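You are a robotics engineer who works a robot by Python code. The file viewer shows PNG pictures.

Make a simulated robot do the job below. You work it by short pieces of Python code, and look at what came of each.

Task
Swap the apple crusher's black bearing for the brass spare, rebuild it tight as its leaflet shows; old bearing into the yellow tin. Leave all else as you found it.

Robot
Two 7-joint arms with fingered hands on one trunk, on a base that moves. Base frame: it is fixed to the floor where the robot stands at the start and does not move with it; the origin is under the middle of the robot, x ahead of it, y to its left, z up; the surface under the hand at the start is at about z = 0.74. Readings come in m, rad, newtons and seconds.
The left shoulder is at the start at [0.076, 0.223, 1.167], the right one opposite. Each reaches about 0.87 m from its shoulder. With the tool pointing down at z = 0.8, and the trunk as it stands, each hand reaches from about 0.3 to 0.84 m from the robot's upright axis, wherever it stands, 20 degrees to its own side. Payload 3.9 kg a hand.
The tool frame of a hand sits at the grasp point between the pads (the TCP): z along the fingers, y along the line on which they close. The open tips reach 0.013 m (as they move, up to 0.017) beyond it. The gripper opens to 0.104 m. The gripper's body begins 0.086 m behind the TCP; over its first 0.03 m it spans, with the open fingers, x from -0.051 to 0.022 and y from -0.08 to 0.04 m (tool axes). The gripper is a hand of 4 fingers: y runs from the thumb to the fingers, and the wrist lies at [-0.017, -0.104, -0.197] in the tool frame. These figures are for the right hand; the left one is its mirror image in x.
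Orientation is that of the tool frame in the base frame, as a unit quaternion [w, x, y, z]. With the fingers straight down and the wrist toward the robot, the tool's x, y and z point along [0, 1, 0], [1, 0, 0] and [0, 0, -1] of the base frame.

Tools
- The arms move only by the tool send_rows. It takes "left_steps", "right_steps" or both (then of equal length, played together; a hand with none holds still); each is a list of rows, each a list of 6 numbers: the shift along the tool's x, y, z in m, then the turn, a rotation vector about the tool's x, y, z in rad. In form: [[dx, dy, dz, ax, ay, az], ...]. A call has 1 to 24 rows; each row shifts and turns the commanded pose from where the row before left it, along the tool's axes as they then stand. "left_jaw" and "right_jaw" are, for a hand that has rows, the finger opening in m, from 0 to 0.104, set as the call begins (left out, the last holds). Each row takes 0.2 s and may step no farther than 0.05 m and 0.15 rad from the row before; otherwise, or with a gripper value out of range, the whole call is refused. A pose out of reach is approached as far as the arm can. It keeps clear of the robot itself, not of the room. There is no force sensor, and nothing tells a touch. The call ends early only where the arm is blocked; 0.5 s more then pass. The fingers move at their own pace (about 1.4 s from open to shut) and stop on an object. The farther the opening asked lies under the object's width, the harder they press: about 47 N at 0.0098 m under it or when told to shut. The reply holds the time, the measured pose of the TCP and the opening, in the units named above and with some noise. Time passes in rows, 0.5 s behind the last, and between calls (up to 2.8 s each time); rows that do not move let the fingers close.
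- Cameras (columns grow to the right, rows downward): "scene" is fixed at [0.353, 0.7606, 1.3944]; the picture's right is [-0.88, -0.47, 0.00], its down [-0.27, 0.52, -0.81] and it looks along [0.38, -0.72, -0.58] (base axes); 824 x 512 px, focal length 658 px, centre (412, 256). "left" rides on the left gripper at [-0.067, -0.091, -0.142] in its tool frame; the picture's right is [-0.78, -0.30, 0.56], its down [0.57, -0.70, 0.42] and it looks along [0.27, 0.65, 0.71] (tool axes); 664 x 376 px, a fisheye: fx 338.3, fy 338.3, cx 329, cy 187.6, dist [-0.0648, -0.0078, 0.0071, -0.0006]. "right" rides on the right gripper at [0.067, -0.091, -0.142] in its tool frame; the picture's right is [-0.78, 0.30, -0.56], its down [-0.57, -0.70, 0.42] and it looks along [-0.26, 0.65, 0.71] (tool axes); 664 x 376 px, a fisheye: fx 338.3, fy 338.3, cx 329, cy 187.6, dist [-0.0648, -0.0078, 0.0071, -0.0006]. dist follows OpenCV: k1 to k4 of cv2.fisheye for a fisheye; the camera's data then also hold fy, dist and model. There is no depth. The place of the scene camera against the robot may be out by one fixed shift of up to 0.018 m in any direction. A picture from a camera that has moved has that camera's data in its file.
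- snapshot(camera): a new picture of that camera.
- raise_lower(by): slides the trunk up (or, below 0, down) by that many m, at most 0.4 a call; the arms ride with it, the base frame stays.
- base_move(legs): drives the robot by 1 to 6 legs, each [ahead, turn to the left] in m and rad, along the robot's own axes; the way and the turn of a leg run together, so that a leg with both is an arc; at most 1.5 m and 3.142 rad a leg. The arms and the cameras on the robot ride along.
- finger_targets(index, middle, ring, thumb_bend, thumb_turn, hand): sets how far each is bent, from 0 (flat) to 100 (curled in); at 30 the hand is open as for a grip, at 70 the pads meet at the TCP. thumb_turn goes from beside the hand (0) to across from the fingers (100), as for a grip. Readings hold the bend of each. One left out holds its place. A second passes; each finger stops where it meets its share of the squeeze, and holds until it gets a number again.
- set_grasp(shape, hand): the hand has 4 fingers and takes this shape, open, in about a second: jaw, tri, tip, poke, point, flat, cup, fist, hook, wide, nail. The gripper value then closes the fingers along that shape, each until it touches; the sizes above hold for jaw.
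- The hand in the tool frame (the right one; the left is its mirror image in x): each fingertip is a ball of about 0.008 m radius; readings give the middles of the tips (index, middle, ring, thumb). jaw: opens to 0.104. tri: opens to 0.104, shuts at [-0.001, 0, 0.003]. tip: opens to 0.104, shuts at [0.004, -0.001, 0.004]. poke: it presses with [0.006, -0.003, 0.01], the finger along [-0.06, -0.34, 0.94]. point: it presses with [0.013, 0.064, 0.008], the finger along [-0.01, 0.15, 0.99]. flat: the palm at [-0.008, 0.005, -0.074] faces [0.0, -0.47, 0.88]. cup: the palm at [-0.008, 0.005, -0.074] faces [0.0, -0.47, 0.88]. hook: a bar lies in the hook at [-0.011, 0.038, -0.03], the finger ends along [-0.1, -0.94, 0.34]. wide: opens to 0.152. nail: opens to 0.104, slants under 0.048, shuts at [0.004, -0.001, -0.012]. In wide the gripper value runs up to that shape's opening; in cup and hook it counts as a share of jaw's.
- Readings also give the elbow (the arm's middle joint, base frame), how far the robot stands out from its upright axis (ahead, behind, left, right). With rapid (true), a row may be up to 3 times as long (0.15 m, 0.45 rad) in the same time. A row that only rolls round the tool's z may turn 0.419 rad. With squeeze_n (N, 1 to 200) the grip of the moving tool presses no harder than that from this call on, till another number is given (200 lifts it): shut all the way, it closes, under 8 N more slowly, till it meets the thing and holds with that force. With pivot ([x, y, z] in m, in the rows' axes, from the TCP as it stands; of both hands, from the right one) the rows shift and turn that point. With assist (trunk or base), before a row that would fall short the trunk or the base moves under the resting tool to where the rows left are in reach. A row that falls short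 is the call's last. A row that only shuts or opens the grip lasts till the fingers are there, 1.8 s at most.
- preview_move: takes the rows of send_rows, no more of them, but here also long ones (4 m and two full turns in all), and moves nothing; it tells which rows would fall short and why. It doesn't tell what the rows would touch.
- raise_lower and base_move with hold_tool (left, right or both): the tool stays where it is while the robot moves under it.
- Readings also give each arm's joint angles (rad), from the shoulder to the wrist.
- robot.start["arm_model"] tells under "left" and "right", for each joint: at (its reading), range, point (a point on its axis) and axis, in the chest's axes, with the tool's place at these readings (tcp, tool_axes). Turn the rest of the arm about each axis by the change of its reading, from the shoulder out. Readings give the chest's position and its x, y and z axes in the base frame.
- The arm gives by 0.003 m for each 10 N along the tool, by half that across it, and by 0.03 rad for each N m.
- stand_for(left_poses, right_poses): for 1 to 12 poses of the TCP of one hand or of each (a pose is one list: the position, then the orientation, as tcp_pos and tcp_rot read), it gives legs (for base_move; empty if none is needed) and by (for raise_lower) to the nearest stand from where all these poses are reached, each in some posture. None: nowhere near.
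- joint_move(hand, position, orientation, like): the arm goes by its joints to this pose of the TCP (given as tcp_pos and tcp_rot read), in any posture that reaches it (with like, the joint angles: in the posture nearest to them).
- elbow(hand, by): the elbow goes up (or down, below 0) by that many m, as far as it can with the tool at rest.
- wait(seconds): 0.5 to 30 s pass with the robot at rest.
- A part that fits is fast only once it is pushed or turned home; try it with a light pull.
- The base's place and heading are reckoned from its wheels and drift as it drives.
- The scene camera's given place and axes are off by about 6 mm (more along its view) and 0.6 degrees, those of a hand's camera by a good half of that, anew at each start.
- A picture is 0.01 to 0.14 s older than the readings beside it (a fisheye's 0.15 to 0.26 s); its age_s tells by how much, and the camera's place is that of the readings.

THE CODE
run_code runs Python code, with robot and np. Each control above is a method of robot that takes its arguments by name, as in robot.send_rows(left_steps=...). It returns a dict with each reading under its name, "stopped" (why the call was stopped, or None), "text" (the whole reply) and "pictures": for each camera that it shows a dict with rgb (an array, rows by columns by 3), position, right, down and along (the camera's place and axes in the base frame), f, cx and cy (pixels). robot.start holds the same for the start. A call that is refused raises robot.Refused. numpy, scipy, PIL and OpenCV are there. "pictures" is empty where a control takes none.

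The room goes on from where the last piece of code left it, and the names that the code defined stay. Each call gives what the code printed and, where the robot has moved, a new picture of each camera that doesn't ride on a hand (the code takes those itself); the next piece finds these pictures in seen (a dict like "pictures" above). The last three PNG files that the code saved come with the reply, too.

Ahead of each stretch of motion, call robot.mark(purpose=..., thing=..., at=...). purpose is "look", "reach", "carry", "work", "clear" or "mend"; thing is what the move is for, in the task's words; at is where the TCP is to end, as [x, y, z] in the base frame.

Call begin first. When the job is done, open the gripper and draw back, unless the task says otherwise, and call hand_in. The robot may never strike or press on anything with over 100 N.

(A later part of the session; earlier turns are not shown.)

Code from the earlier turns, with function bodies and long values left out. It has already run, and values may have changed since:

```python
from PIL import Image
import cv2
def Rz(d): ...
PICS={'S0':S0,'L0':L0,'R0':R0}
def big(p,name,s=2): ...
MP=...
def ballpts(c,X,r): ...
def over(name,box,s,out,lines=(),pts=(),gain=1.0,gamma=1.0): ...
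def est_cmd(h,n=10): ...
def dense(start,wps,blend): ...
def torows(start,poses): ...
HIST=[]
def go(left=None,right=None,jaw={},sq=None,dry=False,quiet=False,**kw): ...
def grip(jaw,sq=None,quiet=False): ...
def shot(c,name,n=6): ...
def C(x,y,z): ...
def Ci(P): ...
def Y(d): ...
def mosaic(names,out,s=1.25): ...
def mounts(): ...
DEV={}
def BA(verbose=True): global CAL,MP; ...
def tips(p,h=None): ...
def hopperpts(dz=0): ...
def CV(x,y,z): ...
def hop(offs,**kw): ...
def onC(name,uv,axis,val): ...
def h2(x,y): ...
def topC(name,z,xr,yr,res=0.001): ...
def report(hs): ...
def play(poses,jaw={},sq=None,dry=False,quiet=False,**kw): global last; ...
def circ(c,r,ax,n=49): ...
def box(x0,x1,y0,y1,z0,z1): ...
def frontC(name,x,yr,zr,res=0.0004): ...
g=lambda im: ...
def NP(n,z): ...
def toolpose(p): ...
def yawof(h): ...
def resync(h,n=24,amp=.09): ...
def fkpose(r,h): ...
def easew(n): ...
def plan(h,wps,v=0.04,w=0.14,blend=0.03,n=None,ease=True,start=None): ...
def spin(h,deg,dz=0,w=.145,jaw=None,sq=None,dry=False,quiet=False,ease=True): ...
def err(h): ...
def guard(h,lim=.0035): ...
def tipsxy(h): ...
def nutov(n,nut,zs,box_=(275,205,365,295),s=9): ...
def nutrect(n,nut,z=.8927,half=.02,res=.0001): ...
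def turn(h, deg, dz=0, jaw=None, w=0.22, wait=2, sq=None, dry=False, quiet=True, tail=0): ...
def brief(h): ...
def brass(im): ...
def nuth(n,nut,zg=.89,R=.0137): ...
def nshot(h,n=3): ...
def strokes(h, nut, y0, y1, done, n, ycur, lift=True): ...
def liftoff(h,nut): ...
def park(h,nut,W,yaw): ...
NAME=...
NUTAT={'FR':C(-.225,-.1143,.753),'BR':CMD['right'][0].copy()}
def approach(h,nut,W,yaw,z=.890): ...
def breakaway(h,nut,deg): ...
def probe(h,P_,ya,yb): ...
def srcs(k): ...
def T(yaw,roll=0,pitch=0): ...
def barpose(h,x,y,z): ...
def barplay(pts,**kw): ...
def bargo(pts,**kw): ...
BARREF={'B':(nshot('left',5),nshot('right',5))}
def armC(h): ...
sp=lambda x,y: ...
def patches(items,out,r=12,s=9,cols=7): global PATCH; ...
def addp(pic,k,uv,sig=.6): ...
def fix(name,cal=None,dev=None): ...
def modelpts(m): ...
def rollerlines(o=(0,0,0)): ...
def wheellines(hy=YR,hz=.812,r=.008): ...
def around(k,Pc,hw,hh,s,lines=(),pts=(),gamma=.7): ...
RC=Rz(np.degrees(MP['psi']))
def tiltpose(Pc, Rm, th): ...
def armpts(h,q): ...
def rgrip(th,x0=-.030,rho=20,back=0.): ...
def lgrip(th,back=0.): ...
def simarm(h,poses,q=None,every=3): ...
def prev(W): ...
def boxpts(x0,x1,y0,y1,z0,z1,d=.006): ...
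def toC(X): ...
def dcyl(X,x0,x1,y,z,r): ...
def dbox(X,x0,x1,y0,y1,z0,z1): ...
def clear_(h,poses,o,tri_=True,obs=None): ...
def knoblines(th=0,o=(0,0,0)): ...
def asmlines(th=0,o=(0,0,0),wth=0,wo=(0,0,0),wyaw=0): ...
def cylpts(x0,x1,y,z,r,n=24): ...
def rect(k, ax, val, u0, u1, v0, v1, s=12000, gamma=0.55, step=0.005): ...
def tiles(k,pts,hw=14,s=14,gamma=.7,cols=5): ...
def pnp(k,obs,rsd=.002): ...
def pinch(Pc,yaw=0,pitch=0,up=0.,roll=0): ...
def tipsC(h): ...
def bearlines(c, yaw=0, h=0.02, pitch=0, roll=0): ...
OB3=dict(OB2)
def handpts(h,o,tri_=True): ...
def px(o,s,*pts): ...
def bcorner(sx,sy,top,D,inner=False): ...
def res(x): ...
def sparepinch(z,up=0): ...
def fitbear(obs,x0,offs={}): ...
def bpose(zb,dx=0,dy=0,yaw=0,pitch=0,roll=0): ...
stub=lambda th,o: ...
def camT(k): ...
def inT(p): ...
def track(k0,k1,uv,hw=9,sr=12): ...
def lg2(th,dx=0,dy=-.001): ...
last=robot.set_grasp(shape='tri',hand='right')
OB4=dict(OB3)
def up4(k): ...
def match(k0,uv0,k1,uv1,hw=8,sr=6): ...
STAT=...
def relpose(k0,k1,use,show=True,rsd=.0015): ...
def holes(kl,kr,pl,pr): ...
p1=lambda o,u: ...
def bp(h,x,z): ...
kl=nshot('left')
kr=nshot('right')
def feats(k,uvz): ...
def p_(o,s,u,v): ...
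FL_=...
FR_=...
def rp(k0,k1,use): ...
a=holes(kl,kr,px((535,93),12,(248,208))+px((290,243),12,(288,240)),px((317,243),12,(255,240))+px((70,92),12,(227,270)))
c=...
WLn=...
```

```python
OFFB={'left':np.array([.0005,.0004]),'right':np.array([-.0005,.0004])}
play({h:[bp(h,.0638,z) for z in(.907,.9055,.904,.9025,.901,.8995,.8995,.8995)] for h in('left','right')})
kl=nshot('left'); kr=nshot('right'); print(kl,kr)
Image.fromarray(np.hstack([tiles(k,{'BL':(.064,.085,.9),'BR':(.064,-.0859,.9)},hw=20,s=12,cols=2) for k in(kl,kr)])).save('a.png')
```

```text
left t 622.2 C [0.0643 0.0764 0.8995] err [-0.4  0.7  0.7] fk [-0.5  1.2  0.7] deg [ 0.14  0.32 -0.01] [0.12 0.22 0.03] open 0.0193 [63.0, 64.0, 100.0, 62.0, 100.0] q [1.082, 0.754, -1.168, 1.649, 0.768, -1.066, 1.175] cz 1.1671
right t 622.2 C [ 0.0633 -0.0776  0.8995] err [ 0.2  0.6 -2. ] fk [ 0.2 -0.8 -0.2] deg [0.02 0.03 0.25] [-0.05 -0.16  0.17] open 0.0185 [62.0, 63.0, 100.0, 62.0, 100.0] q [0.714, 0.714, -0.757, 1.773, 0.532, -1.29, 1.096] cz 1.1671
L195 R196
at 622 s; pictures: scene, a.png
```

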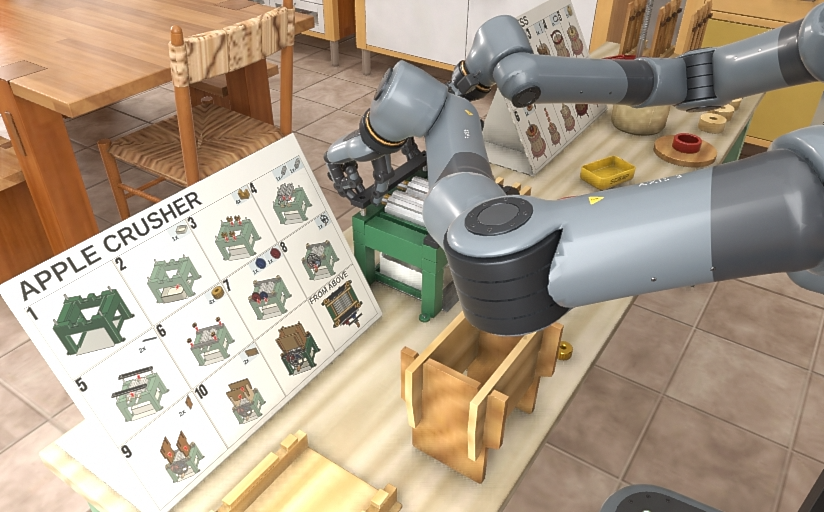

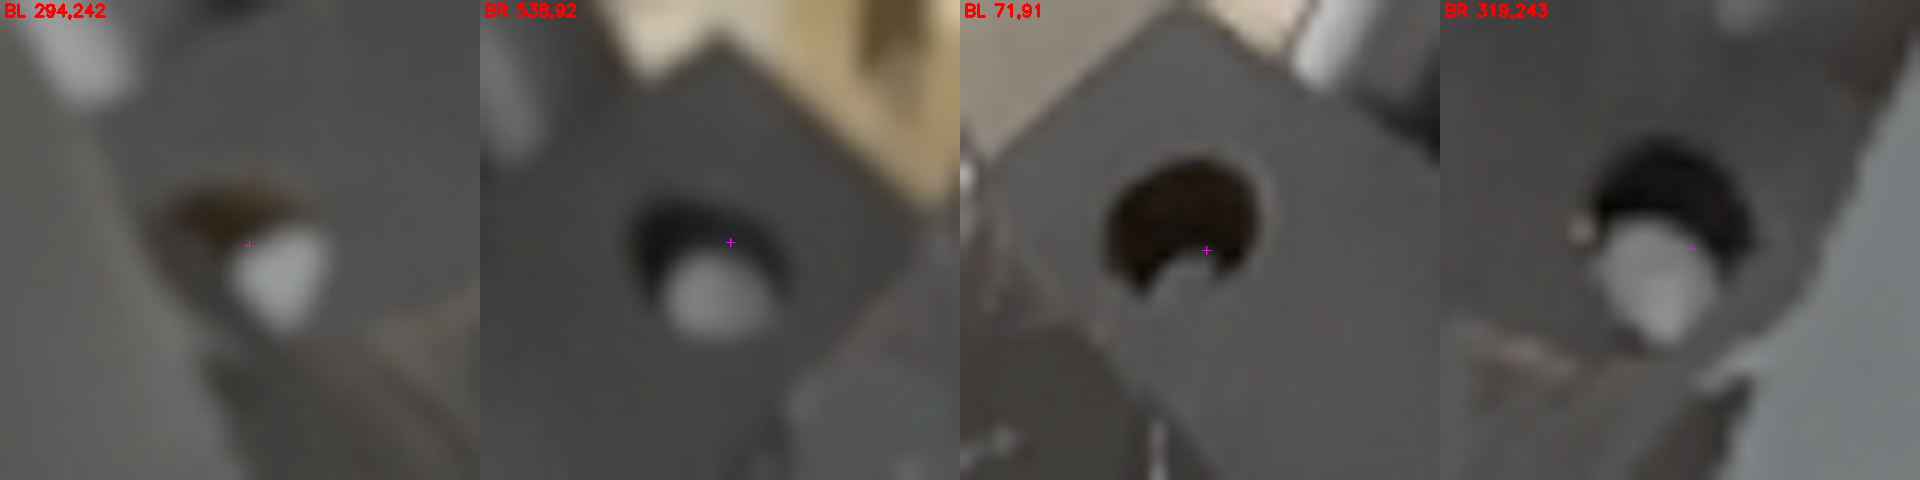

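```python
OFFB={'left':np.array([.0002,.0002]),'right':np.array([-.0003,.0002])}
play({h:[bp(h,.0638,z) for z in(.897,.893,.888,.883,.880,.8785,.8778,.8778,.8778)] for h in('left','right')})
kl=nshot('left'); kr=nshot('right'); print(kl,kr)
a=np.vstack([np.hstack([over(a_,(280,30,640,330),2.7,None,gamma=.7),over(b_,(30,30,390,330),2.7,None,gamma=.7)]) for a_,b_ in((kl,kr),BARREF['B'])])
Image.fromarray(a).save('a.png')
```

```text
left t 624.1 C [0.064  0.0762 0.8778] err [-0.6 -1.   2.2] fk [-1.3 -0.8  1.9] deg [ 0.13  0.16 -0.  ] [ 0.22  0.07 -0.01] open 0.0193 [63.0, 64.0, 100.0, 62.0, 100.0] q [1.065, 0.738, -1.201, 1.627, 0.731, -1.03, 1.197] cz 1.1676
right t 624.1 C [ 0.0635 -0.0778  0.8778] err [-0.5 -1.   0.6] fk [-0.4 -1.   0.6] deg [ 0.   -0.28  0.07] [ 0.06 -0.19  0.21] open 0.0186 [62.0, 63.0, 100.0, 62.0, 100.0] q [0.686, 0.703, -0.775, 1.749, 0.501, -1.246, 1.1] cz 1.1676
L197 R198
at 624 s; pictures: scene, a.png
```

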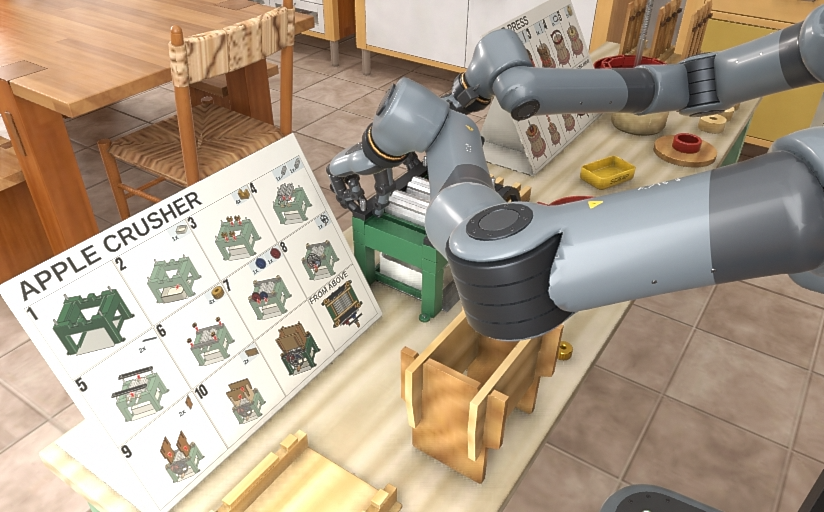

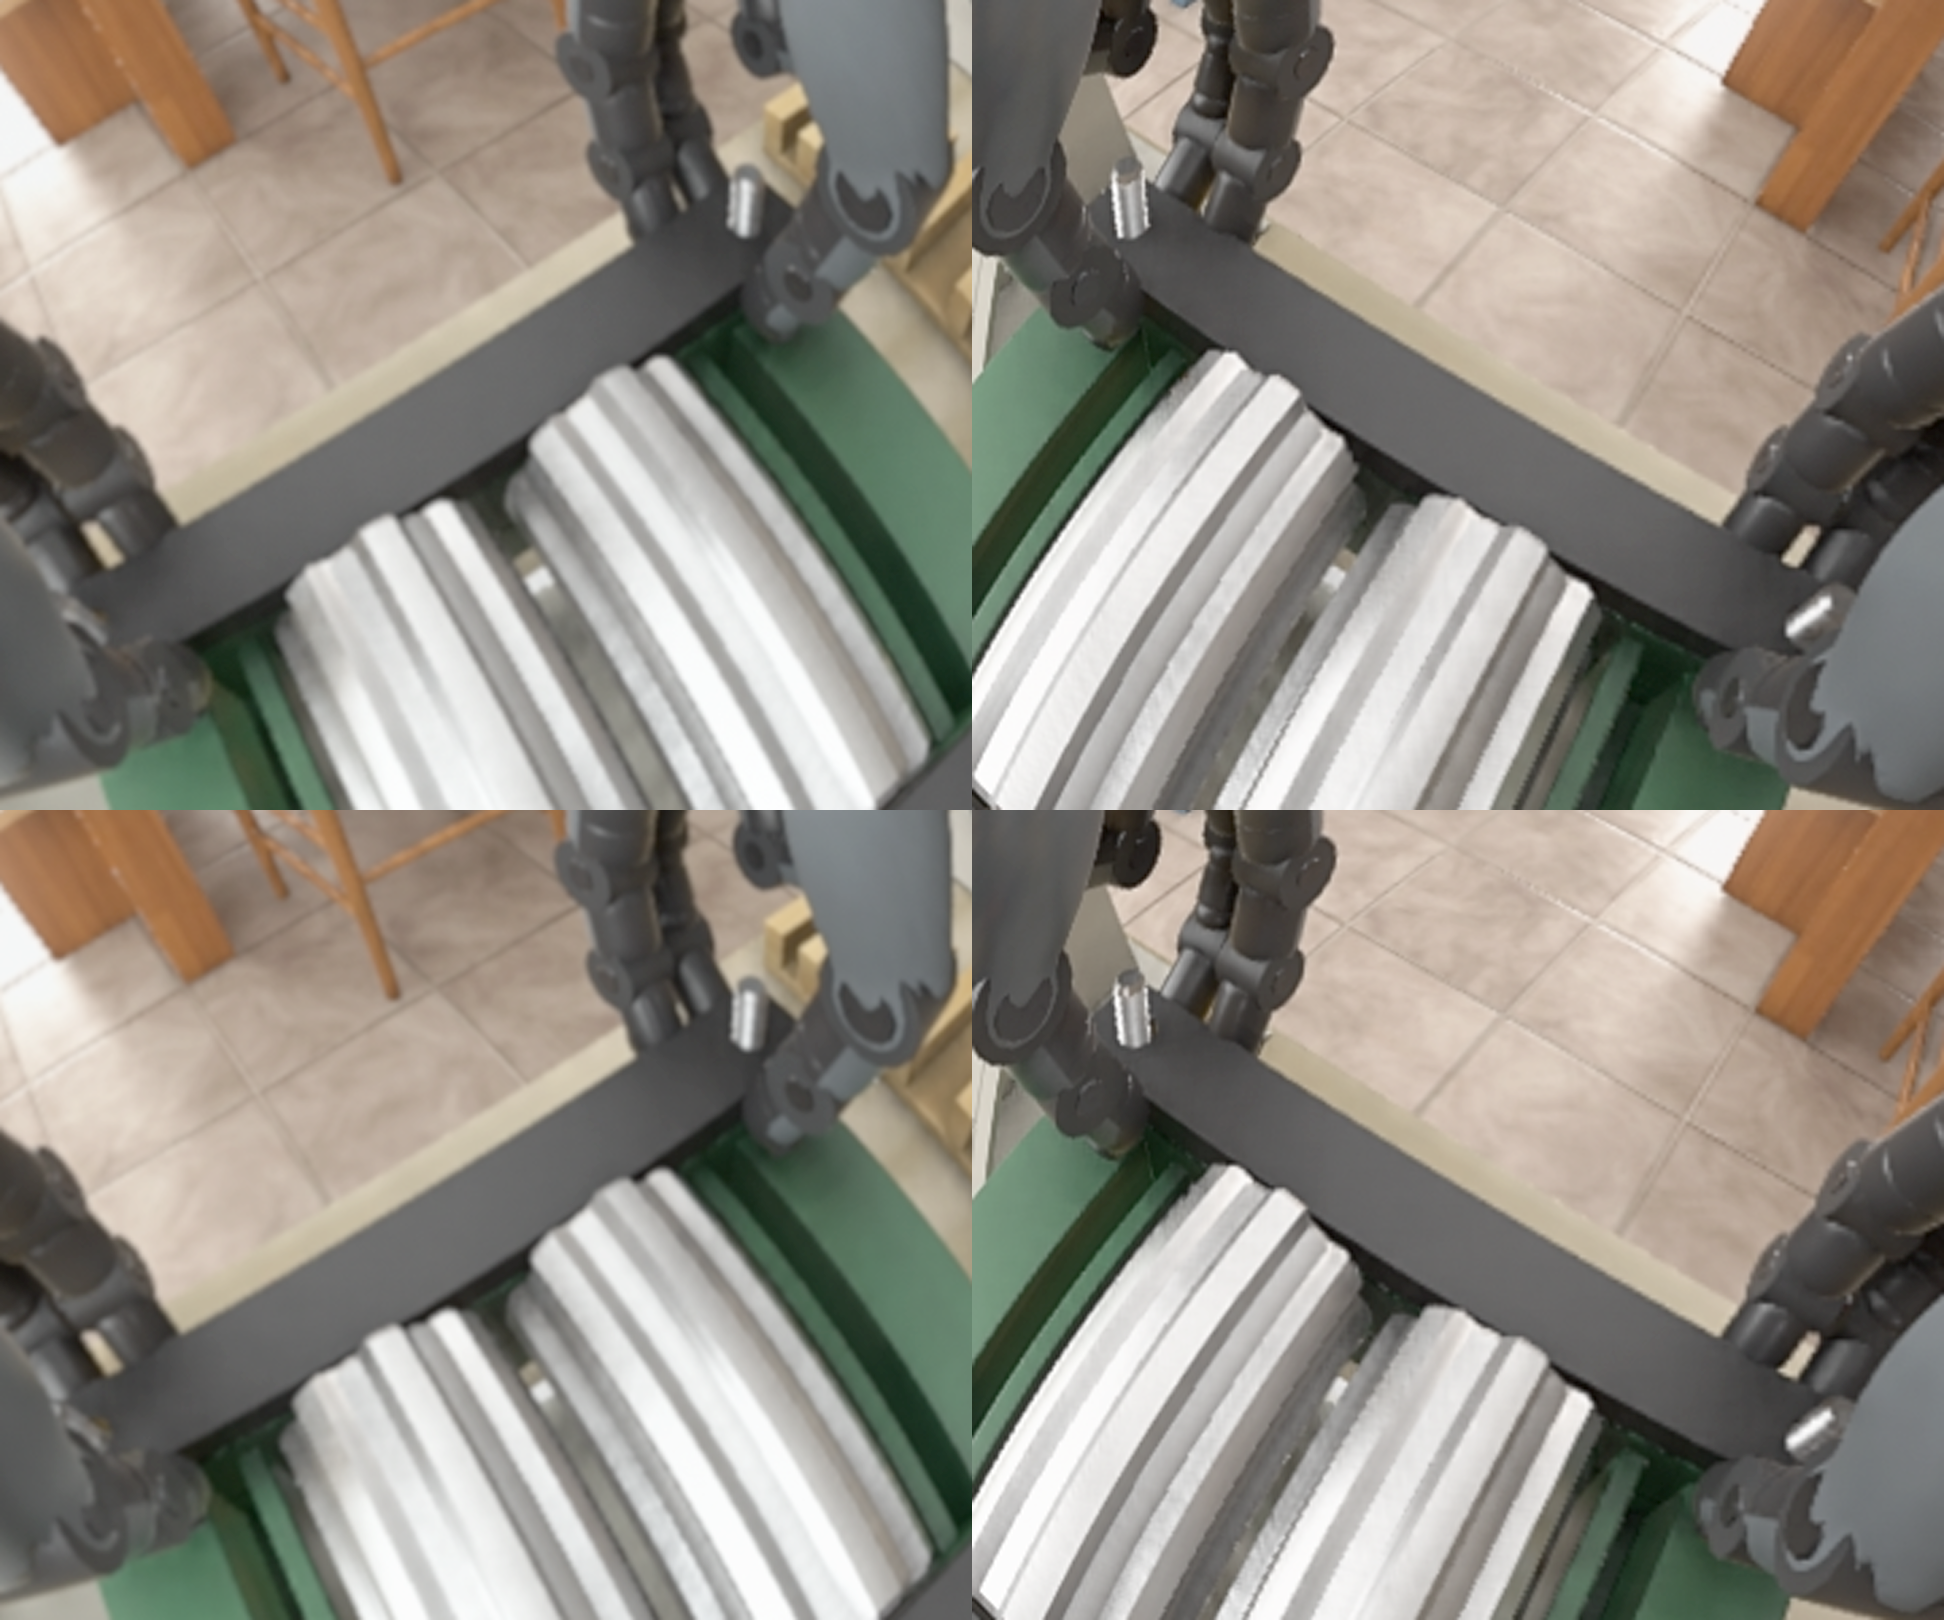

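```python
def yw(R_):
    v=Rz(-np.degrees(MP['psi']))@R_[:,1]; return round(float(np.degrees(np.arctan2(v[1],v[0]))))
for i,(cm,r) in enumerate(HIST[:120]):
    print(i,r['time_s'],Ci(cm['right'][0]).round(4),yw(cm['right'][1]),r['right_opening'],r['right_joint angles'],np.round(r.get('right_elbow',[0,0,0]),3))
print(yw(HIST[119][0]['left'][1]),HIST[119][0]['left'][1].round(3),HIST[119][1]['left_joint angles'])
```

```text
731, 0.14, -0.518, 1.372, -0.154, -1.838, 1.4] [ 0.418 -0.22   0.969]
55 154.1 [ 0.0638 -0.0858  0.8902] 15 0.0204 [0.597, 0.457, -0.508, 1.702, 0.394, -1.389, 0.546] [ 0.393 -0.318  0.967]
56 155.9 [ 0.0638 -0.0858  0.8945] 15 0.0361 [0.604, 0.457, -0.504, 1.703, 0.398, -1.396, 0.546] [ 0.392 -0.319  0.966]
57 158.7 [ 0.0638 -0.0858  0.8945] -100 0.0361 [1.154, -0.229, 0.145, 0.576, -0.613, -2.019, 2.1] [ 0.456 -0.104  1.063]
58 163.0 [ 0.0638 -0.0858  0.8948] 10 0.0194 [0.578, 0.349, -0.447, 1.686, 0.26, -1.456, 0.557] [ 0.39  -0.29   0.953]
59 166.3 [ 0.0638 -0.0858  0.8953] 125 0.0207 [1.185, 0.363, -0.483, 0.693, 1.431, -1.805, -1.641] [ 0.494 -0.248  1.099]
60 171.6 [ 0.0638 -0.0858  0.8945] -105 0.0377 [1.236, -0.216, 0.215, 0.447, -0.6, -2.007, 2.206] [ 0.467 -0.105  1.086]
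61 177.3 [ 0.0638 -0.0858  0.8955] 130 0.0209 [1.281, 0.314, -0.527, 0.51, 1.438, -1.831, -1.792] [ 0.5   -0.227  1.119]
62 182.8 [ 0.0638 -0.0858  0.8945] -105 0.0372 [1.225, -0.222, 0.223, 0.464, -0.613, -2.009, 2.206] [ 0.465 -0.104  1.082]
63 188.5 [ 0.0638 -0.0858  0.8955] 130 0.0186 [1.257, 0.332, -0.524, 0.562, 1.447, -1.829, -1.763] [ 0.501 -0.235  1.116]
64 194.1 [ 0.0638 -0.0858  0.8945] -105 0.0372 [1.232, -0.225, 0.243, 0.463, -0.634, -2.012, 2.201] [ 0.466 -0.104  1.086]
65 199.6 [ 0.0638 -0.0858  0.8955] 130 0.0194 [1.262, 0.333, -0.536, 0.559, 1.457, -1.829, -1.765] [ 0.502 -0.234  1.116]
66 205.2 [ 0.0638 -0.0858  0.8945] -105 0.0371 [1.229, -0.218, 0.216, 0.461, -0.606, -2.016, 2.208] [ 0.464 -0.105  1.084]
67 210.8 [ 0.0638 -0.0858  0.8955] 130 0.0194 [1.272, 0.321, -0.527, 0.529, 1.442, -1.829, -1.78] [ 0.499 -0.229  1.125]
68 216.5 [ 0.0638 -0.0858  0.8945] -105 0.0376 [1.23, -0.213, 0.206, 0.454, -0.59, -2.011, 2.211] [ 0.467 -0.104  1.085]
69 222.2 [ 0.0638 -0.0858  0.8985] 130 0.0204 [1.257, 0.332, -0.511, 0.567, 1.44, -1.834, -1.752] [ 0.5   -0.234  1.115]
70 227.5 [ 0.0638 -0.0858  0.8949] -105 0.036 [1.232, -0.215, 0.211, 0.456, -0.599, -2.014, 2.211] [ 0.466 -0.104  1.082]
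71 233.2 [ 0.0638 -0.0858  0.8989] 130 0.0193 [1.248, 0.337, -0.513, 0.586, 1.442, -1.836, -1.742] [ 0.498 -0.235  1.116]
72 234.7 [ 0.0638 -0.0858  0.9129] 130 0.019 [1.244, 0.354, -0.499, 0.634, 1.447, -1.859, -1.707] [ 0.498 -0.243  1.115]
73 238.6 [-0.2254 -0.0449  0.753 ] 90 0.0202 [0.099, 0.738, -0.744, 2.229, 0.904, -1.147, -0.52] [ 0.247 -0.401  0.944]
74 240.1 [-0.2254 -0.0449  0.753 ] 90 0.041 [0.098, 0.738, -0.744, 2.229, 0.906, -1.145, -0.522] [ 0.248 -0.4    0.944]
75 243.9 [-0.0646  0.0861  0.912 ] -15 0.0409 [0.834, 0.192, -0.986, 1.731, 0.161, -1.918, 1.508] [ 0.434 -0.224  0.985]
76 245.0 [-0.0646  0.0861  0.89  ] -15 0.0409 [0.853, 0.234, -1.061, 1.724, 0.211, -1.868, 1.585] [ 0.437 -0.231  0.991]
77 248.9 [-0.0646  0.0861  0.8902] 40 0.021 [0.834, 0.55, -1.019, 1.925, 0.581, -1.276, 0.766] [ 0.434 -0.319  1.015]
78 250.7 [-0.0646  0.0861  0.8945] 40 0.0383 [0.841, 0.552, -1.012, 1.929, 0.588, -1.285, 0.763] [ 0.436 -0.321  1.016]
79 253.1 [-0.0646  0.0861  0.8945] -30 0.0383 [0.977, 0.209, -1.119, 1.639, 0.358, -2.0, 1.883] [ 0.458 -0.214  1.018]
80 259.0 [-0.0646  0.0861  0.8956] -135 0.0191 [1.635, -0.059, -1.52, 0.623, 1.943, -2.009, -2.829] [ 0.477 -0.09   1.162]
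81 264.9 [-0.0646  0.0861  0.8945] -30 0.0368 [1.625, 0.438, -1.669, 1.763, 1.107, -1.609, 2.34] [ 0.508 -0.225  1.195]
82 270.7 [-0.0646  0.0861  0.8956] -135 0.02 [1.63, -0.044, -1.51, 0.651, 1.934, -2.0, -2.813] [ 0.479 -0.095  1.161]
83 276.6 [-0.0646  0.0861  0.8945] -30 0.0383 [1.628, 0.436, -1.674, 1.763, 1.108, -1.602, 2.342] [ 0.504 -0.222  1.197]
84 282.8 [-0.0646  0.0861  0.8956] -135 0.0188 [1.616, -0.04, -1.48, 0.66, 1.904, -2.009, -2.806] [ 0.478 -0.095  1.159]
85 288.6 [-0.0646  0.0861  0.8945] -30 0.0356 [1.545, 0.442, -1.588, 1.761, 1.037, -1.679, 2.297] [ 0.507 -0.231  1.172]
86 294.4 [-0.0646  0.0861  0.8956] -135 0.0199 [1.649, -0.035, -1.531, 0.66, 1.972, -1.995, -2.815] [ 0.479 -0.094  1.162]
87 300.5 [-0.0646  0.0861  0.8945] -30 0.0371 [1.691, 0.445, -1.714, 1.78, 1.155, -1.566, 2.365] [ 0.504 -0.222  1.209]
88 306.7 [-0.0646  0.0861  0.8956] -135 0.0199 [1.646, -0.044, -1.52, 0.646, 1.955, -2.004, -2.822] [ 0.476 -0.092  1.162]
89 313.0 [-0.0646  0.0861  0.8945] -30 0.0373 [1.738, 0.44, -1.754, 1.78, 1.194, -1.524, 2.379] [ 0.503 -0.213  1.219]
90 319.2 [-0.0646  0.0861  0.8986] -135 0.0192 [1.656, -0.037, -1.525, 0.656, 1.97, -2.014, -2.813] [ 0.48  -0.09   1.162]
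91 320.7 [-0.0646  0.0861  0.9126] -135 0.0182 [1.677, -0.021, -1.524, 0.675, 1.984, -2.021, -2.803] [ 0.481 -0.093  1.169]
92 325.8 [-0.2254  0.0251  0.753 ] 90 0.0188 [2.021, 0.332, -2.442, 2.112, 2.412, 0.394, -0.518] [ 0.485 -0.172  1.291]
93 327.3 [-0.2254  0.0251  0.753 ] 90 0.0427 [2.019, 0.332, -2.442, 2.114, 2.412, 0.398, -0.52] [ 0.485 -0.172  1.291]
94 333.1 [0.0637 0.0861 0.925 ] -15 0.0408 [2.053, 0.283, -2.206, 1.408, 1.557, -0.894, 1.93] [ 0.476 -0.153  1.298]
95 336.7 [0.0637 0.0861 0.89  ] -15 0.0408 [1.065, 0.175, -0.984, 1.23, 0.34, -1.569, 1.426] [ 0.472 -0.199  1.034]
96 337.2 [0.064  0.0843 0.89  ] -15 0.0408 [1.059, 0.18, -0.983, 1.236, 0.34, -1.569, 1.422] [ 0.471 -0.199  1.037]
97 341.1 [0.064  0.0843 0.8902] 40 0.0192 [1.016, 0.422, -0.949, 1.415, 0.775, -1.096, 0.48] [ 0.471 -0.272  1.045]
98 343.1 [0.064  0.0843 0.8945] 40 0.036 [1.019, 0.426, -0.944, 1.421, 0.777, -1.103, 0.48] [ 0.468 -0.27   1.046]
99 346.1 [0.064  0.0843 0.8945] -63 0.036 [1.456, -0.229, -1.134, 0.346, 0.695, -1.707, 2.03] [ 0.456 -0.061  1.12 ]
100 350.7 [0.064  0.0843 0.8952] 107 0.0204 [1.468, 0.084, -0.883, 0.321, 1.761, -1.386, -1.368] [ 0.497 -0.14   1.149]
101 355.4 [0.064  0.0843 0.8945] -63 0.0358 [1.456, -0.145, -1.257, 0.49, 0.826, -1.742, 2.089] [ 0.466 -0.076  1.119]
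102 359.9 [0.064  0.0843 0.8952] 107 0.0187 [1.435, 0.169, -0.99, 0.48, 1.854, -1.347, -1.302] [ 0.499 -0.165  1.145]
103 364.6 [0.064  0.0843 0.8945] -63 0.0361 [1.508, -0.108, -1.438, 0.536, 1.042, -1.71, 2.142] [ 0.47  -0.084  1.132]
104 369.2 [0.064  0.0843 0.8952] 107 0.0196 [1.433, 0.112, -0.862, 0.391, 1.731, -1.377, -1.339] [ 0.496 -0.15   1.144]
105 373.9 [0.064  0.0843 0.8945] -63 0.037 [1.443, -0.201, -1.178, 0.4, 0.738, -1.714, 2.054] [ 0.456 -0.068  1.121]
106 378.6 [0.064  0.0843 0.8952] 107 0.0195 [1.436, 0.075, -0.75, 0.342, 1.621, -1.401, -1.361] [ 0.496 -0.141  1.146]
107 383.5 [0.064  0.0843 0.8945] -63 0.0364 [1.463, -0.206, -1.223, 0.384, 0.789, -1.71, 2.054] [ 0.456 -0.067  1.12 ]
108 388.2 [0.064  0.0843 0.8952] 107 0.0197 [1.422, 0.101, -0.827, 0.393, 1.688, -1.379, -1.337] [ 0.495 -0.149  1.146]
109 393.0 [0.064  0.0843 0.8945] -63 0.0366 [1.478, -0.234, -1.302, 0.318, 0.874, -1.665, 2.049] [ 0.449 -0.056  1.131]
110 397.5 [0.064  0.0843 0.8952] 107 0.0182 [1.442, 0.068, -0.759, 0.319, 1.632, -1.4, -1.374] [ 0.494 -0.141  1.149]
111 402.4 [0.064  0.0843 0.8945] -63 0.0368 [1.457, -0.237, -1.18, 0.325, 0.74, -1.684, 2.037] [ 0.45  -0.059  1.124]
112 407.1 [0.064  0.0843 0.8952] 107 0.019 [1.422, 0.12, -0.887, 0.412, 1.751, -1.363, -1.337] [ 0.499 -0.153  1.146]
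113 411.9 [0.064  0.0843 0.8945] -63 0.0377 [1.47, -0.173, -1.312, 0.431, 0.887, -1.698, 2.087] [ 0.458 -0.074  1.124]
114 416.6 [0.064  0.0843 0.8952] 107 0.0204 [1.395, 0.11, -0.761, 0.438, 1.616, -1.395, -1.321] [ 0.498 -0.157  1.139]
115 421.5 [0.064  0.0843 0.8947] -63 0.0375 [1.442, -0.237, -1.133, 0.332, 0.682, -1.682, 2.028] [ 0.45  -0.059  1.126]
116 426.5 [0.064  0.0843 0.8984] 107 0.0205 [1.457, 0.089, -0.881, 0.332, 1.761, -1.381, -1.37] [ 0.496 -0.142  1.154]
117 427.6 [0.064  0.0843 0.9024] 107 0.0197 [1.447, 0.082, -0.777, 0.342, 1.655, -1.403, -1.358] [ 0.494 -0.142  1.152]
118 431.8 [-0.2704  0.0601  0.753 ] 90 0.0184 [0.394, 0.667, -1.164, 2.173, 0.689, -1.004, -0.126] [ 0.326 -0.372  0.954]
119 433.4 [-0.2704  0.0601  0.753 ] 90 0.0359 [0.396, 0.667, -1.164, 2.171, 0.689, -1.004, -0.126] [ 0.326 -0.372  0.954]
-90 [[ 0.994 -0.107 -0.002]
 [-0.107 -0.994 -0.002]
 [-0.002  0.002 -1.   ]] [-0.077, 1.1, 0.211, 2.201, 1.845, -1.651, -1.058]
at 624 s; pictures: none, as the robot has not moved
```

```python
for i,(cm,r) in enumerate(HIST[:55]):
    print(i,r['time_s'],Ci(cm['right'][0]).round(4),yw(cm['right'][1]),r['right_opening'],r['right_joint angles'])
print({n:Ci(NUTAT[n]).round(4) for n in NUTAT}, {n:Ci(NP(n,.89)).round(4) for n in NUTAT})
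ks=['R33','R34','R35','R36','R37','R38','R39','R40','R41','R42','R43','R44','R45','R46','R47','R48','R49','R50','R51','R52','R53','R54','R55','R56']
for k in PICS:
    if k[0]=='R' and 11<=int(k[1:])<=83: print(k,Ci(PICS[k]['tp'][0]).round(4),yw(PICS[k]['tp'][1]),end=' | ')
```

```text
0.97  ] 90 0.0352 [0.824, 0.761, -0.49, 1.744, 1.513, -1.485, -0.592]
3 9.5 [-0.0122 -0.0654  0.97  ] 90 0.0022 [0.827, 0.759, -0.492, 1.738, 1.515, -1.487, -0.599]
4 11.3 [-0.0122 -0.0654  0.985 ] 90 0.0023 [0.85, 0.763, -0.48, 1.737, 1.531, -1.508, -0.583]
5 13.2 [-0.0622 -0.0054  1.06  ] 90 0.0021 [0.976, 0.716, -0.489, 1.89, 1.541, -1.559, -0.309]
6 16.1 [-0.2421  0.1797  0.89  ] 90 0.0016 [0.867, 0.394, -1.14, 2.063, 0.887, -1.199, 0.173]
7 18.1 [-0.2421  0.1797  0.874 ] 90 0.0016 [0.85, 0.396, -1.159, 2.051, 0.866, -1.176, 0.161]
8 19.7 [-0.2421  0.1797  0.874 ] 90 0.031 [0.846, 0.396, -1.162, 2.047, 0.86, -1.175, 0.166]
9 21.0 [-0.2421  0.1797  0.93  ] 90 0.031 [0.929, 0.389, -1.066, 2.103, 0.958, -1.279, 0.209]
10 24.9 [-0.0646 -0.0855  0.96  ] -45 0.0311 [1.187, 0.887, -1.203, 2.15, 0.925, -2.012, 2.265]
11 27.3 [-0.0646 -0.0858  0.93  ] -35 0.0443 [1.243, 0.974, -1.386, 2.196, 0.855, -1.782, 2.185]
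12 28.5 [-0.0646 -0.0858  0.8905] -35 0.0454 [1.187, 0.941, -1.442, 2.159, 0.77, -1.742, 2.21]
13 30.8 [-0.0646 -0.0858  0.8905] -35 0.0179 [1.187, 0.939, -1.443, 2.159, 0.766, -1.747, 2.211]
14 32.4 [-0.0646 -0.0858  0.8905] -15 0.0154 [1.189, 1.075, -1.497, 2.243, 0.653, -1.499, 1.936]
15 35.7 [-0.0646 -0.0858  0.891 ] 85 0.0 [1.384, 1.264, -1.546, 1.977, 1.916, -0.634, -0.586]
16 39.3 [-0.0646 -0.0858  0.8915] -165 0.0 [1.436, 0.696, -1.414, 1.408, 2.082, -1.841, -2.288]
17 40.1 [-0.0773 -0.0811  0.8915] -165 0.0 [1.433, 0.714, -1.41, 1.456, 2.077, -1.831, -2.258]
18 42.6 [-0.0773 -0.0811  0.8915] -165 0.0482 [1.429, 0.714, -1.412, 1.452, 2.079, -1.834, -2.265]
19 43.6 [-0.0646 -0.0858  0.8895] -165 0.0482 [1.426, 0.693, -1.408, 1.396, 2.072, -1.855, -2.3]
20 45.9 [-0.0646 -0.0858  0.8895] 0 0.0485 [1.365, 0.894, -1.382, 1.524, 2.253, -1.588, -1.799]
21 46.8 [-0.0984 -0.1059  0.889 ] 158 0.0439 [1.354, 0.942, -1.379, 1.595, 2.243, -1.552, -1.77]
22 48.2 [-0.0984 -0.1059  0.945 ] 158 0.0499 [1.44, 1.042, -1.339, 1.698, 2.297, -1.566, -1.724]
23 52.6 [-0.0646 -0.0858  0.925 ] 0 0.0381 [1.396, 1.218, -1.62, 2.32, 0.73, -1.243, 1.74]
24 53.6 [-0.0646 -0.0858  0.8895] 0 0.0381 [1.328, 1.18, -1.656, 2.281, 0.627, -1.218, 1.772]
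25 54.9 [-0.0646 -0.0858  0.8895] 0 0.0208 [1.328, 1.182, -1.655, 2.281, 0.625, -1.22, 1.772]
26 56.2 [-0.0646 -0.0858  0.8895] 8 0.021 [1.323, 1.218, -1.66, 2.283, 0.614, -1.115, 1.651]
27 58.5 [-0.0646 -0.0858  0.8898] 53 0.0175 [1.492, 1.347, -1.815, 2.201, 1.019, -0.489, 0.677]
28 60.0 [-0.0646 -0.0858  0.8955] 53 0.0372 [1.508, 1.351, -1.813, 2.22, 1.056, -0.496, 0.654]
29 61.5 [-0.0646 -0.0858  0.8955] 53 0.0197 [1.508, 1.351, -1.813, 2.218, 1.056, -0.494, 0.654]
30 63.4 [-0.0646 -0.0858  0.8958] 83 0.0193 [1.538, 1.272, -1.688, 2.016, 2.004, -0.602, -0.565]
31 65.7 [-0.0646 -0.0858  0.8962] 133 0.0196 [1.429, 1.002, -1.457, 1.595, 2.314, -1.269, -1.522]
32 68.4 [-0.0646 -0.0858  0.8968] -155 0.0181 [1.484, 0.67, -1.461, 1.403, 2.044, -1.883, -2.44]
33 69.8 [-0.0646 -0.0858  0.8968] -155 0.0342 [1.484, 0.672, -1.463, 1.403, 2.044, -1.883, -2.44]
34 72.3 [-0.0646 -0.0858  0.8968] 100 0.0343 [1.464, 1.199, -1.552, 1.857, 2.229, -0.848, -1.0]
35 75.4 [-0.0646 -0.0858  0.8968] -25 0.0343 [1.461, 1.04, -1.689, 2.232, 0.838, -1.508, 2.175]
36 76.5 [-0.0646 -0.0858  0.8968] -25 0.019 [1.461, 1.04, -1.689, 2.234, 0.838, -1.508, 2.171]
37 80.0 [-0.0646 -0.0858  0.8975] 85 0.019 [1.567, 1.257, -1.712, 1.981, 2.098, -0.616, -0.677]
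38 83.9 [-0.0646 -0.0858  0.901 ] -155 0.0201 [1.513, 0.675, -1.496, 1.405, 2.073, -1.862, -2.447]
39 89.8 [-0.0646 -0.0858  0.895 ] -25 0.036 [1.422, 1.033, -1.669, 2.225, 0.812, -1.522, 2.168]
40 95.8 [-0.0646 -0.0858  0.8968] -155 0.0195 [1.506, 0.661, -1.497, 1.386, 2.066, -1.868, -2.454]
41 101.7 [-0.0646 -0.0858  0.8964] -25 0.0365 [1.45, 1.042, -1.679, 2.234, 0.829, -1.515, 2.169]
42 107.6 [-0.0646 -0.0858  0.8986] -155 0.0204 [1.508, 0.67, -1.494, 1.4, 2.072, -1.862, -2.456]
43 113.4 [-0.0646 -0.0858  0.895 ] -35 0.037 [1.436, 0.974, -1.656, 2.183, 0.904, -1.618, 2.314]
44 119.4 [-0.0646 -0.0858  0.896 ] -145 0.0197 [1.525, 0.649, -1.532, 1.433, 2.005, -1.874, -2.583]
45 120.5 [-0.0646 -0.0858  0.9   ] -145 0.0176 [1.525, 0.653, -1.527, 1.435, 2.005, -1.881, -2.58]
46 126.6 [-0.0646 -0.0858  0.895 ] -35 0.0353 [1.482, 0.977, -1.695, 2.185, 0.927, -1.59, 2.328]
47 132.2 [-0.0646 -0.0858  0.8987] -145 0.0192 [1.522, 0.656, -1.517, 1.438, 2.0, -1.888, -2.585]
48 133.5 [-0.0646 -0.0858  0.9127] -145 0.0194 [1.571, 0.674, -1.534, 1.449, 2.047, -1.895, -2.583]
49 137.8 [-0.2254 -0.1149  0.761 ] 90 0.0186 [1.243, 1.354, -1.993, 2.332, 1.134, -0.264, -0.202]
50 139.1 [-0.2254 -0.1149  0.754 ] 90 0.0185 [1.225, 1.344, -1.99, 2.316, 1.122, -0.258, -0.199]
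51 140.2 [-0.2254 -0.1149  0.7515] 90 0.0197 [1.225, 1.344, -1.991, 2.314, 1.124, -0.255, -0.202]
52 141.7 [-0.2254 -0.1149  0.7515] 90 0.0413 [1.223, 1.344, -1.991, 2.313, 1.122, -0.255, -0.202]
53 148.5 [ 0.0638 -0.0858  0.925 ] -45 0.0404 [0.782, 0.145, -0.496, 1.405, -0.136, -1.911, 1.372]
54 149.8 [ 0.0638 -0.0858  0.89  ] -45 0.0404 [0.731, 0.14, -0.518, 1.372, -0.154, -1.838, 1.4]
{'FR': array([-0.2254, -0.1142,  0.753 ]), 'BR': array([-0.2252, -0.0426,  0.7525]), 'FL': array([-0.2259,  0.0257,  0.753 ]), 'BL': array([-0.2676,  0.0597,  0.753 ])} {'FR': array([-0.064 , -0.0859,  0.89  ]), 'BR': array([ 0.064 , -0.0859,  0.89  ]), 'FL': array([-0.064 ,  0.0859,  0.89  ]), 'BL': array([0.064 , 0.0859, 0.89  ])}
R11 [-0.0637 -0.0855  0.9612] -45 | R12 [-0.0652 -0.0858  0.8917] -35 | R13 [-0.0656 -0.0859  0.8914] -35 | R14 [-0.066  -0.0889  0.8899] -16 | R15 [-0.0465 -0.0867  0.8928] 83 | R16 [-0.073  -0.0818  0.8932] -165 | R17 [-0.0793 -0.0837  0.8914] -165 | R18 [-0.0927 -0.1005  0.8893] 158 | R19 [-0.1    -0.107   0.9439] 157 | R20 [-0.0647 -0.0848  0.9232] 0 | R21 [-0.0647 -0.0848  0.9232] 0 | R22 [-0.0647 -0.0864  0.8903] 0 | R23 [-0.0645 -0.0856  0.8897] 7 | R24 [-0.0583 -0.0898  0.8907] 52 | R25 [-0.0653 -0.0854  0.8961] 52 | R26 [-0.0651 -0.086   0.8965] 133 | R27 [-0.0647 -0.0878  0.8974] -155 | R28 [-0.0641 -0.0858  0.8973] -25 | R29 [-0.0648 -0.0854  0.8972] -25 | R30 [-0.0647 -0.0866  0.9016] -155 | R31 [-0.0643 -0.0862  0.8951] -25 | R32 [-0.0634 -0.0865  0.8972] -155 | R33 [-0.0637 -0.0863  0.8975] -25 | R34 [-0.0649 -0.0854  0.8991] -155 | R35 [-0.0647 -0.0866  0.8959] -35 | R36 [-0.0645 -0.0848  0.8968] -145 | R37 [-0.0644 -0.0861  0.8988] -145 | R38 [-0.0642 -0.0865  0.8951] -35 | R39 [-0.0637 -0.0861  0.8983] -144 | R40 [-0.0634 -0.0867  0.9127] -145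 | R41 [-0.2254 -0.1143  0.7538] 90 | R42 [-0.2253 -0.1146  0.7533] 90 | R43 [-0.2254 -0.115   0.7527] 90 | R44 [ 0.0652 -0.0857  0.9252] -45 | R45 [ 0.0654 -0.086   0.8897] -44 | R46 [ 0.0632 -0.0846  0.8952] -100 | R47 [ 0.0632 -0.086   0.8942] 125 | R48 [ 0.0633 -0.0856  0.8953] 130 | R49 [ 0.0633 -0.0859  0.8949] 130 | R50 [ 0.0634 -0.0859  0.8955] 130 | R51 [ 0.0636 -0.086   0.8954] 130 | R52 [ 0.0637 -0.0859  0.8979] 129 | R53 [ 0.0627 -0.0863  0.8976] 129 | R54 [ 0.0625 -0.0866  0.9112] 129 | R55 [-0.2254 -0.0414  0.7527] 89 | R56 [-0.2258 -0.0412  0.7524] 89 | R57 [-0.0655  0.087   0.8906] -15 | R58 [-0.0647  0.0856  0.8957] -135 | R59 [-0.064   0.0854  0.8961] -135 | R60 [-0.0647  0.0857  0.8967] -135 | R61 [-0.0644  0.0866  0.8962] -135 | R62 [-0.0639  0.0869  0.8964] -135 | R63 [-0.065   0.0856  0.8988] -135 | R64 [-0.0634  0.0857  0.913 ] -135 | R65 [-0.2244  0.0258  0.7536] 90 | R66 [-0.2258  0.0256  0.7527] 90 | R67 [0.0635 0.0868 0.8901] -15 | R68 [0.0638 0.0853 0.8941] 107 | R69 [0.064  0.0848 0.8959] 107 | R70 [0.0646 0.0845 0.8944] 107 | R71 [0.0642 0.085  0.8964] 107 | R72 [0.0634 0.0858 0.8952] 107 | R73 [0.0633 0.084  0.8952] 107 | R74 [0.0634 0.0852 0.8949] 107 | R75 [0.0634 0.0848 0.8951] 107 | R76 [0.0637 0.0847 0.8984] 107 | R77 [0.0644 0.085  0.902 ] 107 | R78 [-0.2685  0.0596  0.7546] 90 | R79 [-0.2677  0.0595  0.7545] 90 | R80 [ 0.0644 -0.0639  0.8786] 0 | R81 [ 0.0637 -0.0643  0.8778] 0 | R82 [ 0.0637 -0.0646  0.8866] 0 | R83 [ 0.0641 -0.0638  0.8935] 0 |
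at 624 s; pictures: none, as the robot has not moved
```

```python
ks=['R39','R40','R41','R43','R53','R54','R55','R56','R63','R64','R65','R66','R76','R77','R78','R79']
ims=[]
for k in ks:
    im=over(k,(265,195,385,315),4,None,gamma=.7); cv2.putText(im,k,(5,20),0,.6,(255,0,255),2); ims.append(im)
Image.fromarray(np.vstack([np.hstack(ims[i:i+4]) for i in range(0,16,4)])).save('a.png')
ks=['R11','R44','R20','R57','R67','R45']
ims=[]
for k in ks:
    im=over(k,(0,0,664,376),1,None,gamma=.7); cv2.putText(im,k,(5,20),0,.6,(255,0,255),2); ims.append(im)
Image.fromarray(np.vstack([np.hstack(ims[i:i+3]) for i in range(0,6,3)])).save('b.png')
```

```text
at 624 s; pictures: a.png, b.png
```

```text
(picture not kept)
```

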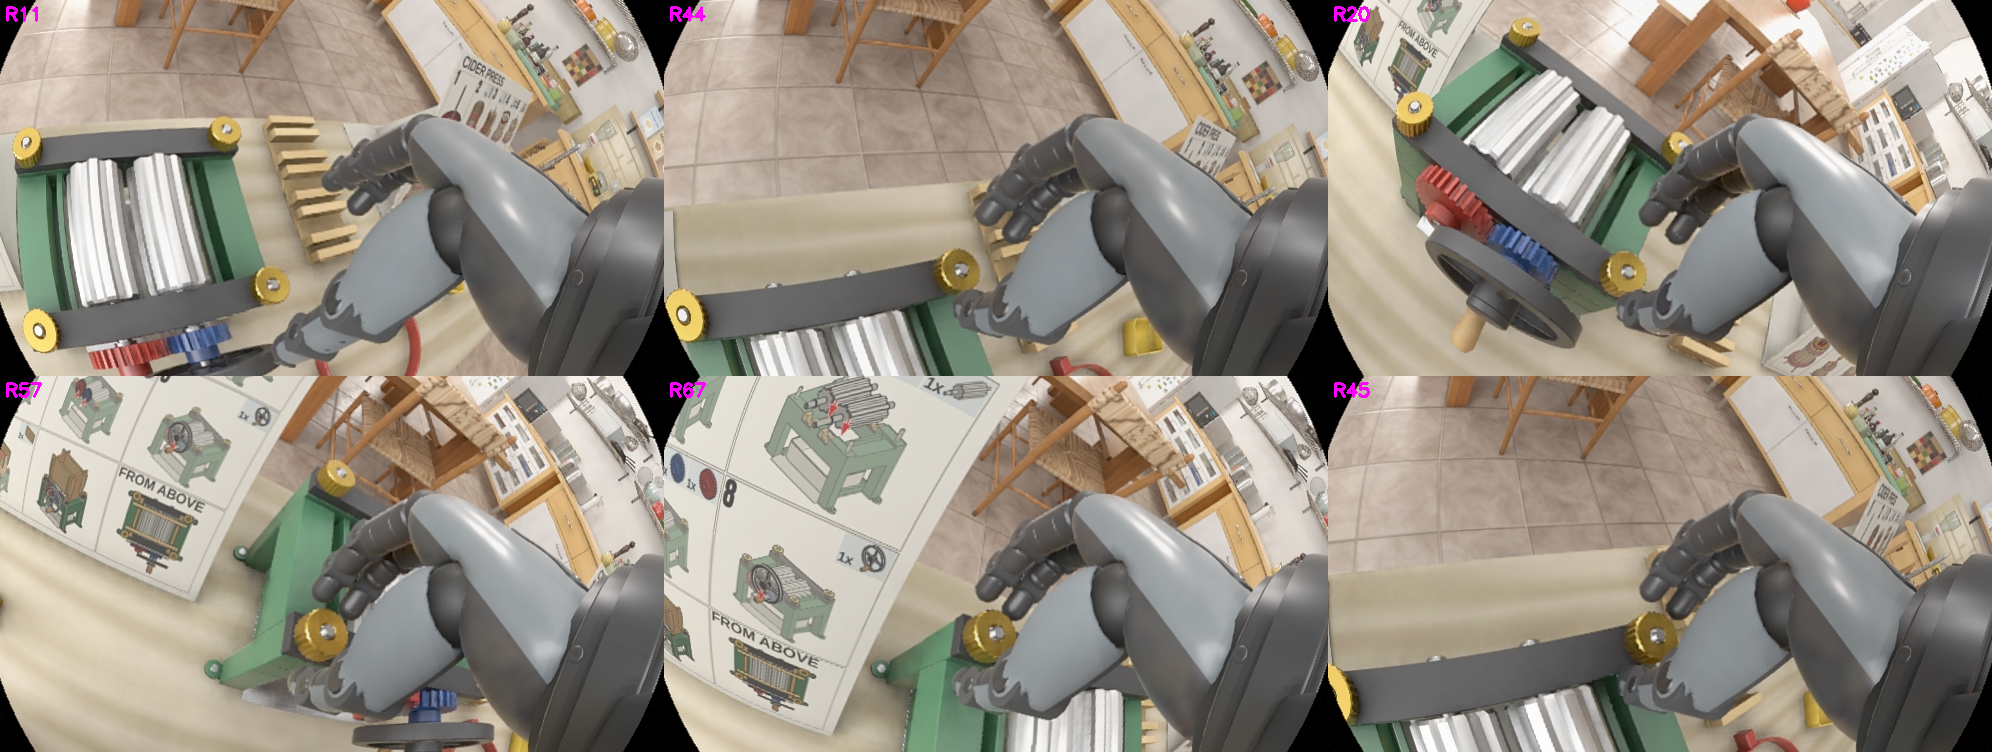

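```python
NXY={n:Ci(NUTAT[n])[:2] for n in NUTAT}
LW=HIST[119][0]['left']
WR=[barpose('right',.0635,0,.925),(C(-.05,-.045,.96),Y(25)),(C(-.21,.035,.95),Y(72)),(C(*NXY['BL'],.86),Y(90)),(C(*NXY['BL'],.775),Y(90))]
WL_=[barpose('left',.064,0,.925),(C(-.05,.135,.965),Y(-30)),(C(-.2,.28,.96),Y(-80)),(LW[0]+CV(0,0,.002),LW[1])]
n=max(len(plan('right',WR,blend=.04)),len(plan('left',WL_,blend=.04)))
PS={'right':plan('right',WR,blend=.04,n=n+1),'left':plan('left',WL_,blend=.04,n=n-2)}; PS['left']+=[PS['left'][-1]]*3
print(n); prev(PS)
OB5=dict(OB4); OB5['leaflet']=OB3['leaflet']
for h in PS: clear_(h,PS[h],.038,True,obs=OB5)
simarm('right',PS['right']); simarm('left',PS['left'])
print([round(float(np.linalg.norm(a[0]-b[0])),3) for a,b in zip(PS['left'],PS['right'])])
```

```text
17
18 ['every row is in reach']
right {'red': (0.0477, 8), 'frame': (0.0136, 0), 'studs': (0.0145, 0), 'hopper': (0.0543, 17), 'table': (0.0235, 17), 'lroll': (0.0633, 5), 'wheel': (0.028, 7), 'hub': (0.066, 7), 'knob': (0.067, 17), 'rroll': (0.0219, 0), 'ring': (0.1597, 17), 'leaflet': (9.0, 0)}
left {'red': (0.0873, 0), 'frame': (0.0147, 0), 'studs': (0.015, 0), 'hopper': (0.0262, 17), 'table': (0.1421, 0), 'lroll': (0.0208, 0), 'wheel': (0.1198, 2), 'hub': (0.141, 0), 'knob': (0.173, 0), 'rroll': (0.0694, 0), 'ring': (0.2742, 0), 'leaflet': (0.0043, 0)}
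right 0 [ 0.064 -0.078  0.896] e 0.0000 [ 0.71  0.71 -0.76  1.77  0.53 -1.29  1.1 ] elb [-0.284 -0.367  1.016] wr [-0.041 -0.125  1.087]
right 3 [-0.012 -0.056  0.948] e 0.0000 [ 0.71  0.81 -0.74  2.07  0.64 -1.41  0.93] elb [-0.288 -0.391  1.033] wr [-0.105 -0.112  1.143]
right 6 [-0.094 -0.023  0.957] e 0.0000 [ 0.69  0.86 -0.77  2.3   0.76 -1.4   0.73] elb [-0.297 -0.405  1.036] wr [-0.166 -0.1    1.154]
right 9 [-0.169  0.014  0.953] e 0.0000 [ 0.68  0.86 -0.82  2.42  0.88 -1.33  0.5 ] elb [-0.298 -0.404  1.033] wr [-0.207 -0.084  1.149]
right 12 [-0.238  0.047  0.905] e 0.0000 [ 0.65  0.81 -0.98  2.45  0.9  -1.22  0.23] elb [-0.303 -0.393  1.015] wr [-0.238 -0.059  1.102]
right 15 [-0.268  0.06   0.804] e 0.0000 [ 0.55  0.75 -1.19  2.3   0.76 -1.04  0.02] elb [-0.328 -0.387  0.984] wr [-0.251 -0.045  1.001]
right 17 [-0.268  0.06   0.775] e 0.0001 [ 0.52  0.74 -1.22  2.23  0.72 -0.98 -0.01] elb [-0.336 -0.385  0.976] wr [-0.251 -0.045  0.972]
left 0 [0.064 0.076 0.897] e 0.0000 [ 1.09  0.75 -1.18  1.65  0.76 -1.05  1.19] elb [-0.3    0.357  1.096] wr [-0.04   0.12   1.089]
left 3 [-0.004  0.111  0.949] e 0.0000 [ 1.07  1.05 -1.11  1.99  0.96 -1.02  0.87] elb [-0.344  0.42   1.136] wr [-0.097  0.17   1.143]
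left 6 [-0.08   0.164  0.964] e 0.0001 [ 1.    1.4  -1.03  2.23  1.33 -0.86  0.34] elb [-0.42   0.47   1.181] wr [-0.15   0.245  1.161]
left 9 [-0.148  0.23   0.962] e 0.0000 [ 0.9   1.69 -0.92  2.26  1.98 -0.83 -0.51] elb [-0.49   0.485  1.226] wr [-0.181  0.33   1.158]
left 12 [-0.22   0.294  0.945] e 0.0000 [ 0.79  1.88 -0.89  2.2   2.4  -1.03 -1.25] elb [-0.534  0.481  1.257] wr [-0.212  0.4    1.142]
left 15 [-0.242  0.308  0.93 ] e 0.0001 [ 0.76  1.91 -0.92  2.2   2.43 -1.06 -1.41] elb [-0.541  0.48   1.261] wr [-0.224  0.413  1.126]
left 17 [-0.242  0.308  0.93 ] e 0.0001 [ 0.76  1.91 -0.92  2.2   2.43 -1.06 -1.41] elb [-0.541  0.48   1.261] wr [-0.224  0.413  1.126]
[0.154, 0.157, 0.162, 0.168, 0.173, 0.179, 0.188, 0.197, 0.207, 0.217, 0.226, 0.238, 0.251, 0.258, 0.266, 0.28, 0.291, 0.294]
at 624 s; pictures: scene
```

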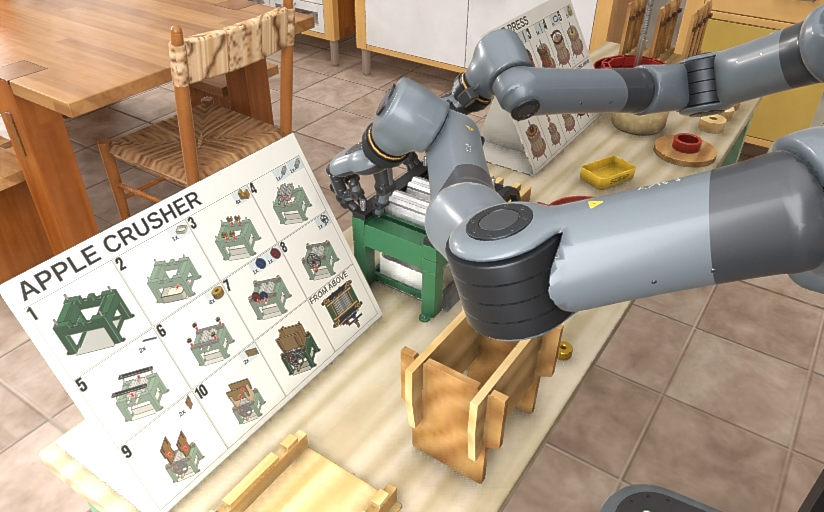

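```python
robot.mark(purpose='clear',thing='rear bar',at=list(C(.0638,0,.925)))
grip({'left':.037,'right':.038},quiet=True)
robot.mark(purpose='reach',thing=NAME['BL'],at=list(C(*NXY['BL'],.753)))
play({h:PS[h]+[PS[h][-1]] for h in PS})
k=nshot('right'); print(k,last['left_elbow'],last['right_elbow'])
Image.fromarray(over(k,(0,0,664,376),2.5,None,[circ((*NXY[n],.753),.0135,2) for n in NXY],gamma=.7)).save('a.png')
```

```text
right t 629.6 C [-0.2676  0.0597  0.775 ] err [ 0.2  0.  -2. ] fk [ 0.6 -0.1 -2. ] deg [-0.11  0.12 -0.06] [-0.14  0.06 -0.  ] open 0.0377 [55.0, 56.0, 95.0, 56.0, 100.0] q [0.527, 0.738, -1.229, 2.234, 0.728, -0.979, -0.009] cz 1.1647
left t 629.6 C [-0.2416  0.3084  0.9302] err [-1.5 -0.2  1.4] fk [-1.  -0.1  1.3] deg [0.04 0.35 0.04] [ 0.04  0.18 -0.02] open 0.0385 [56.0, 56.0, 95.0, 55.0, 100.0] q [0.716, 1.915, -0.864, 2.199, 2.443, -1.072, -1.403] cz 1.1647
R199 [0.2314, 0.4971, 1.2619] [0.3529, -0.3856, 0.9773]
at 630 s; pictures: scene, a.png
```

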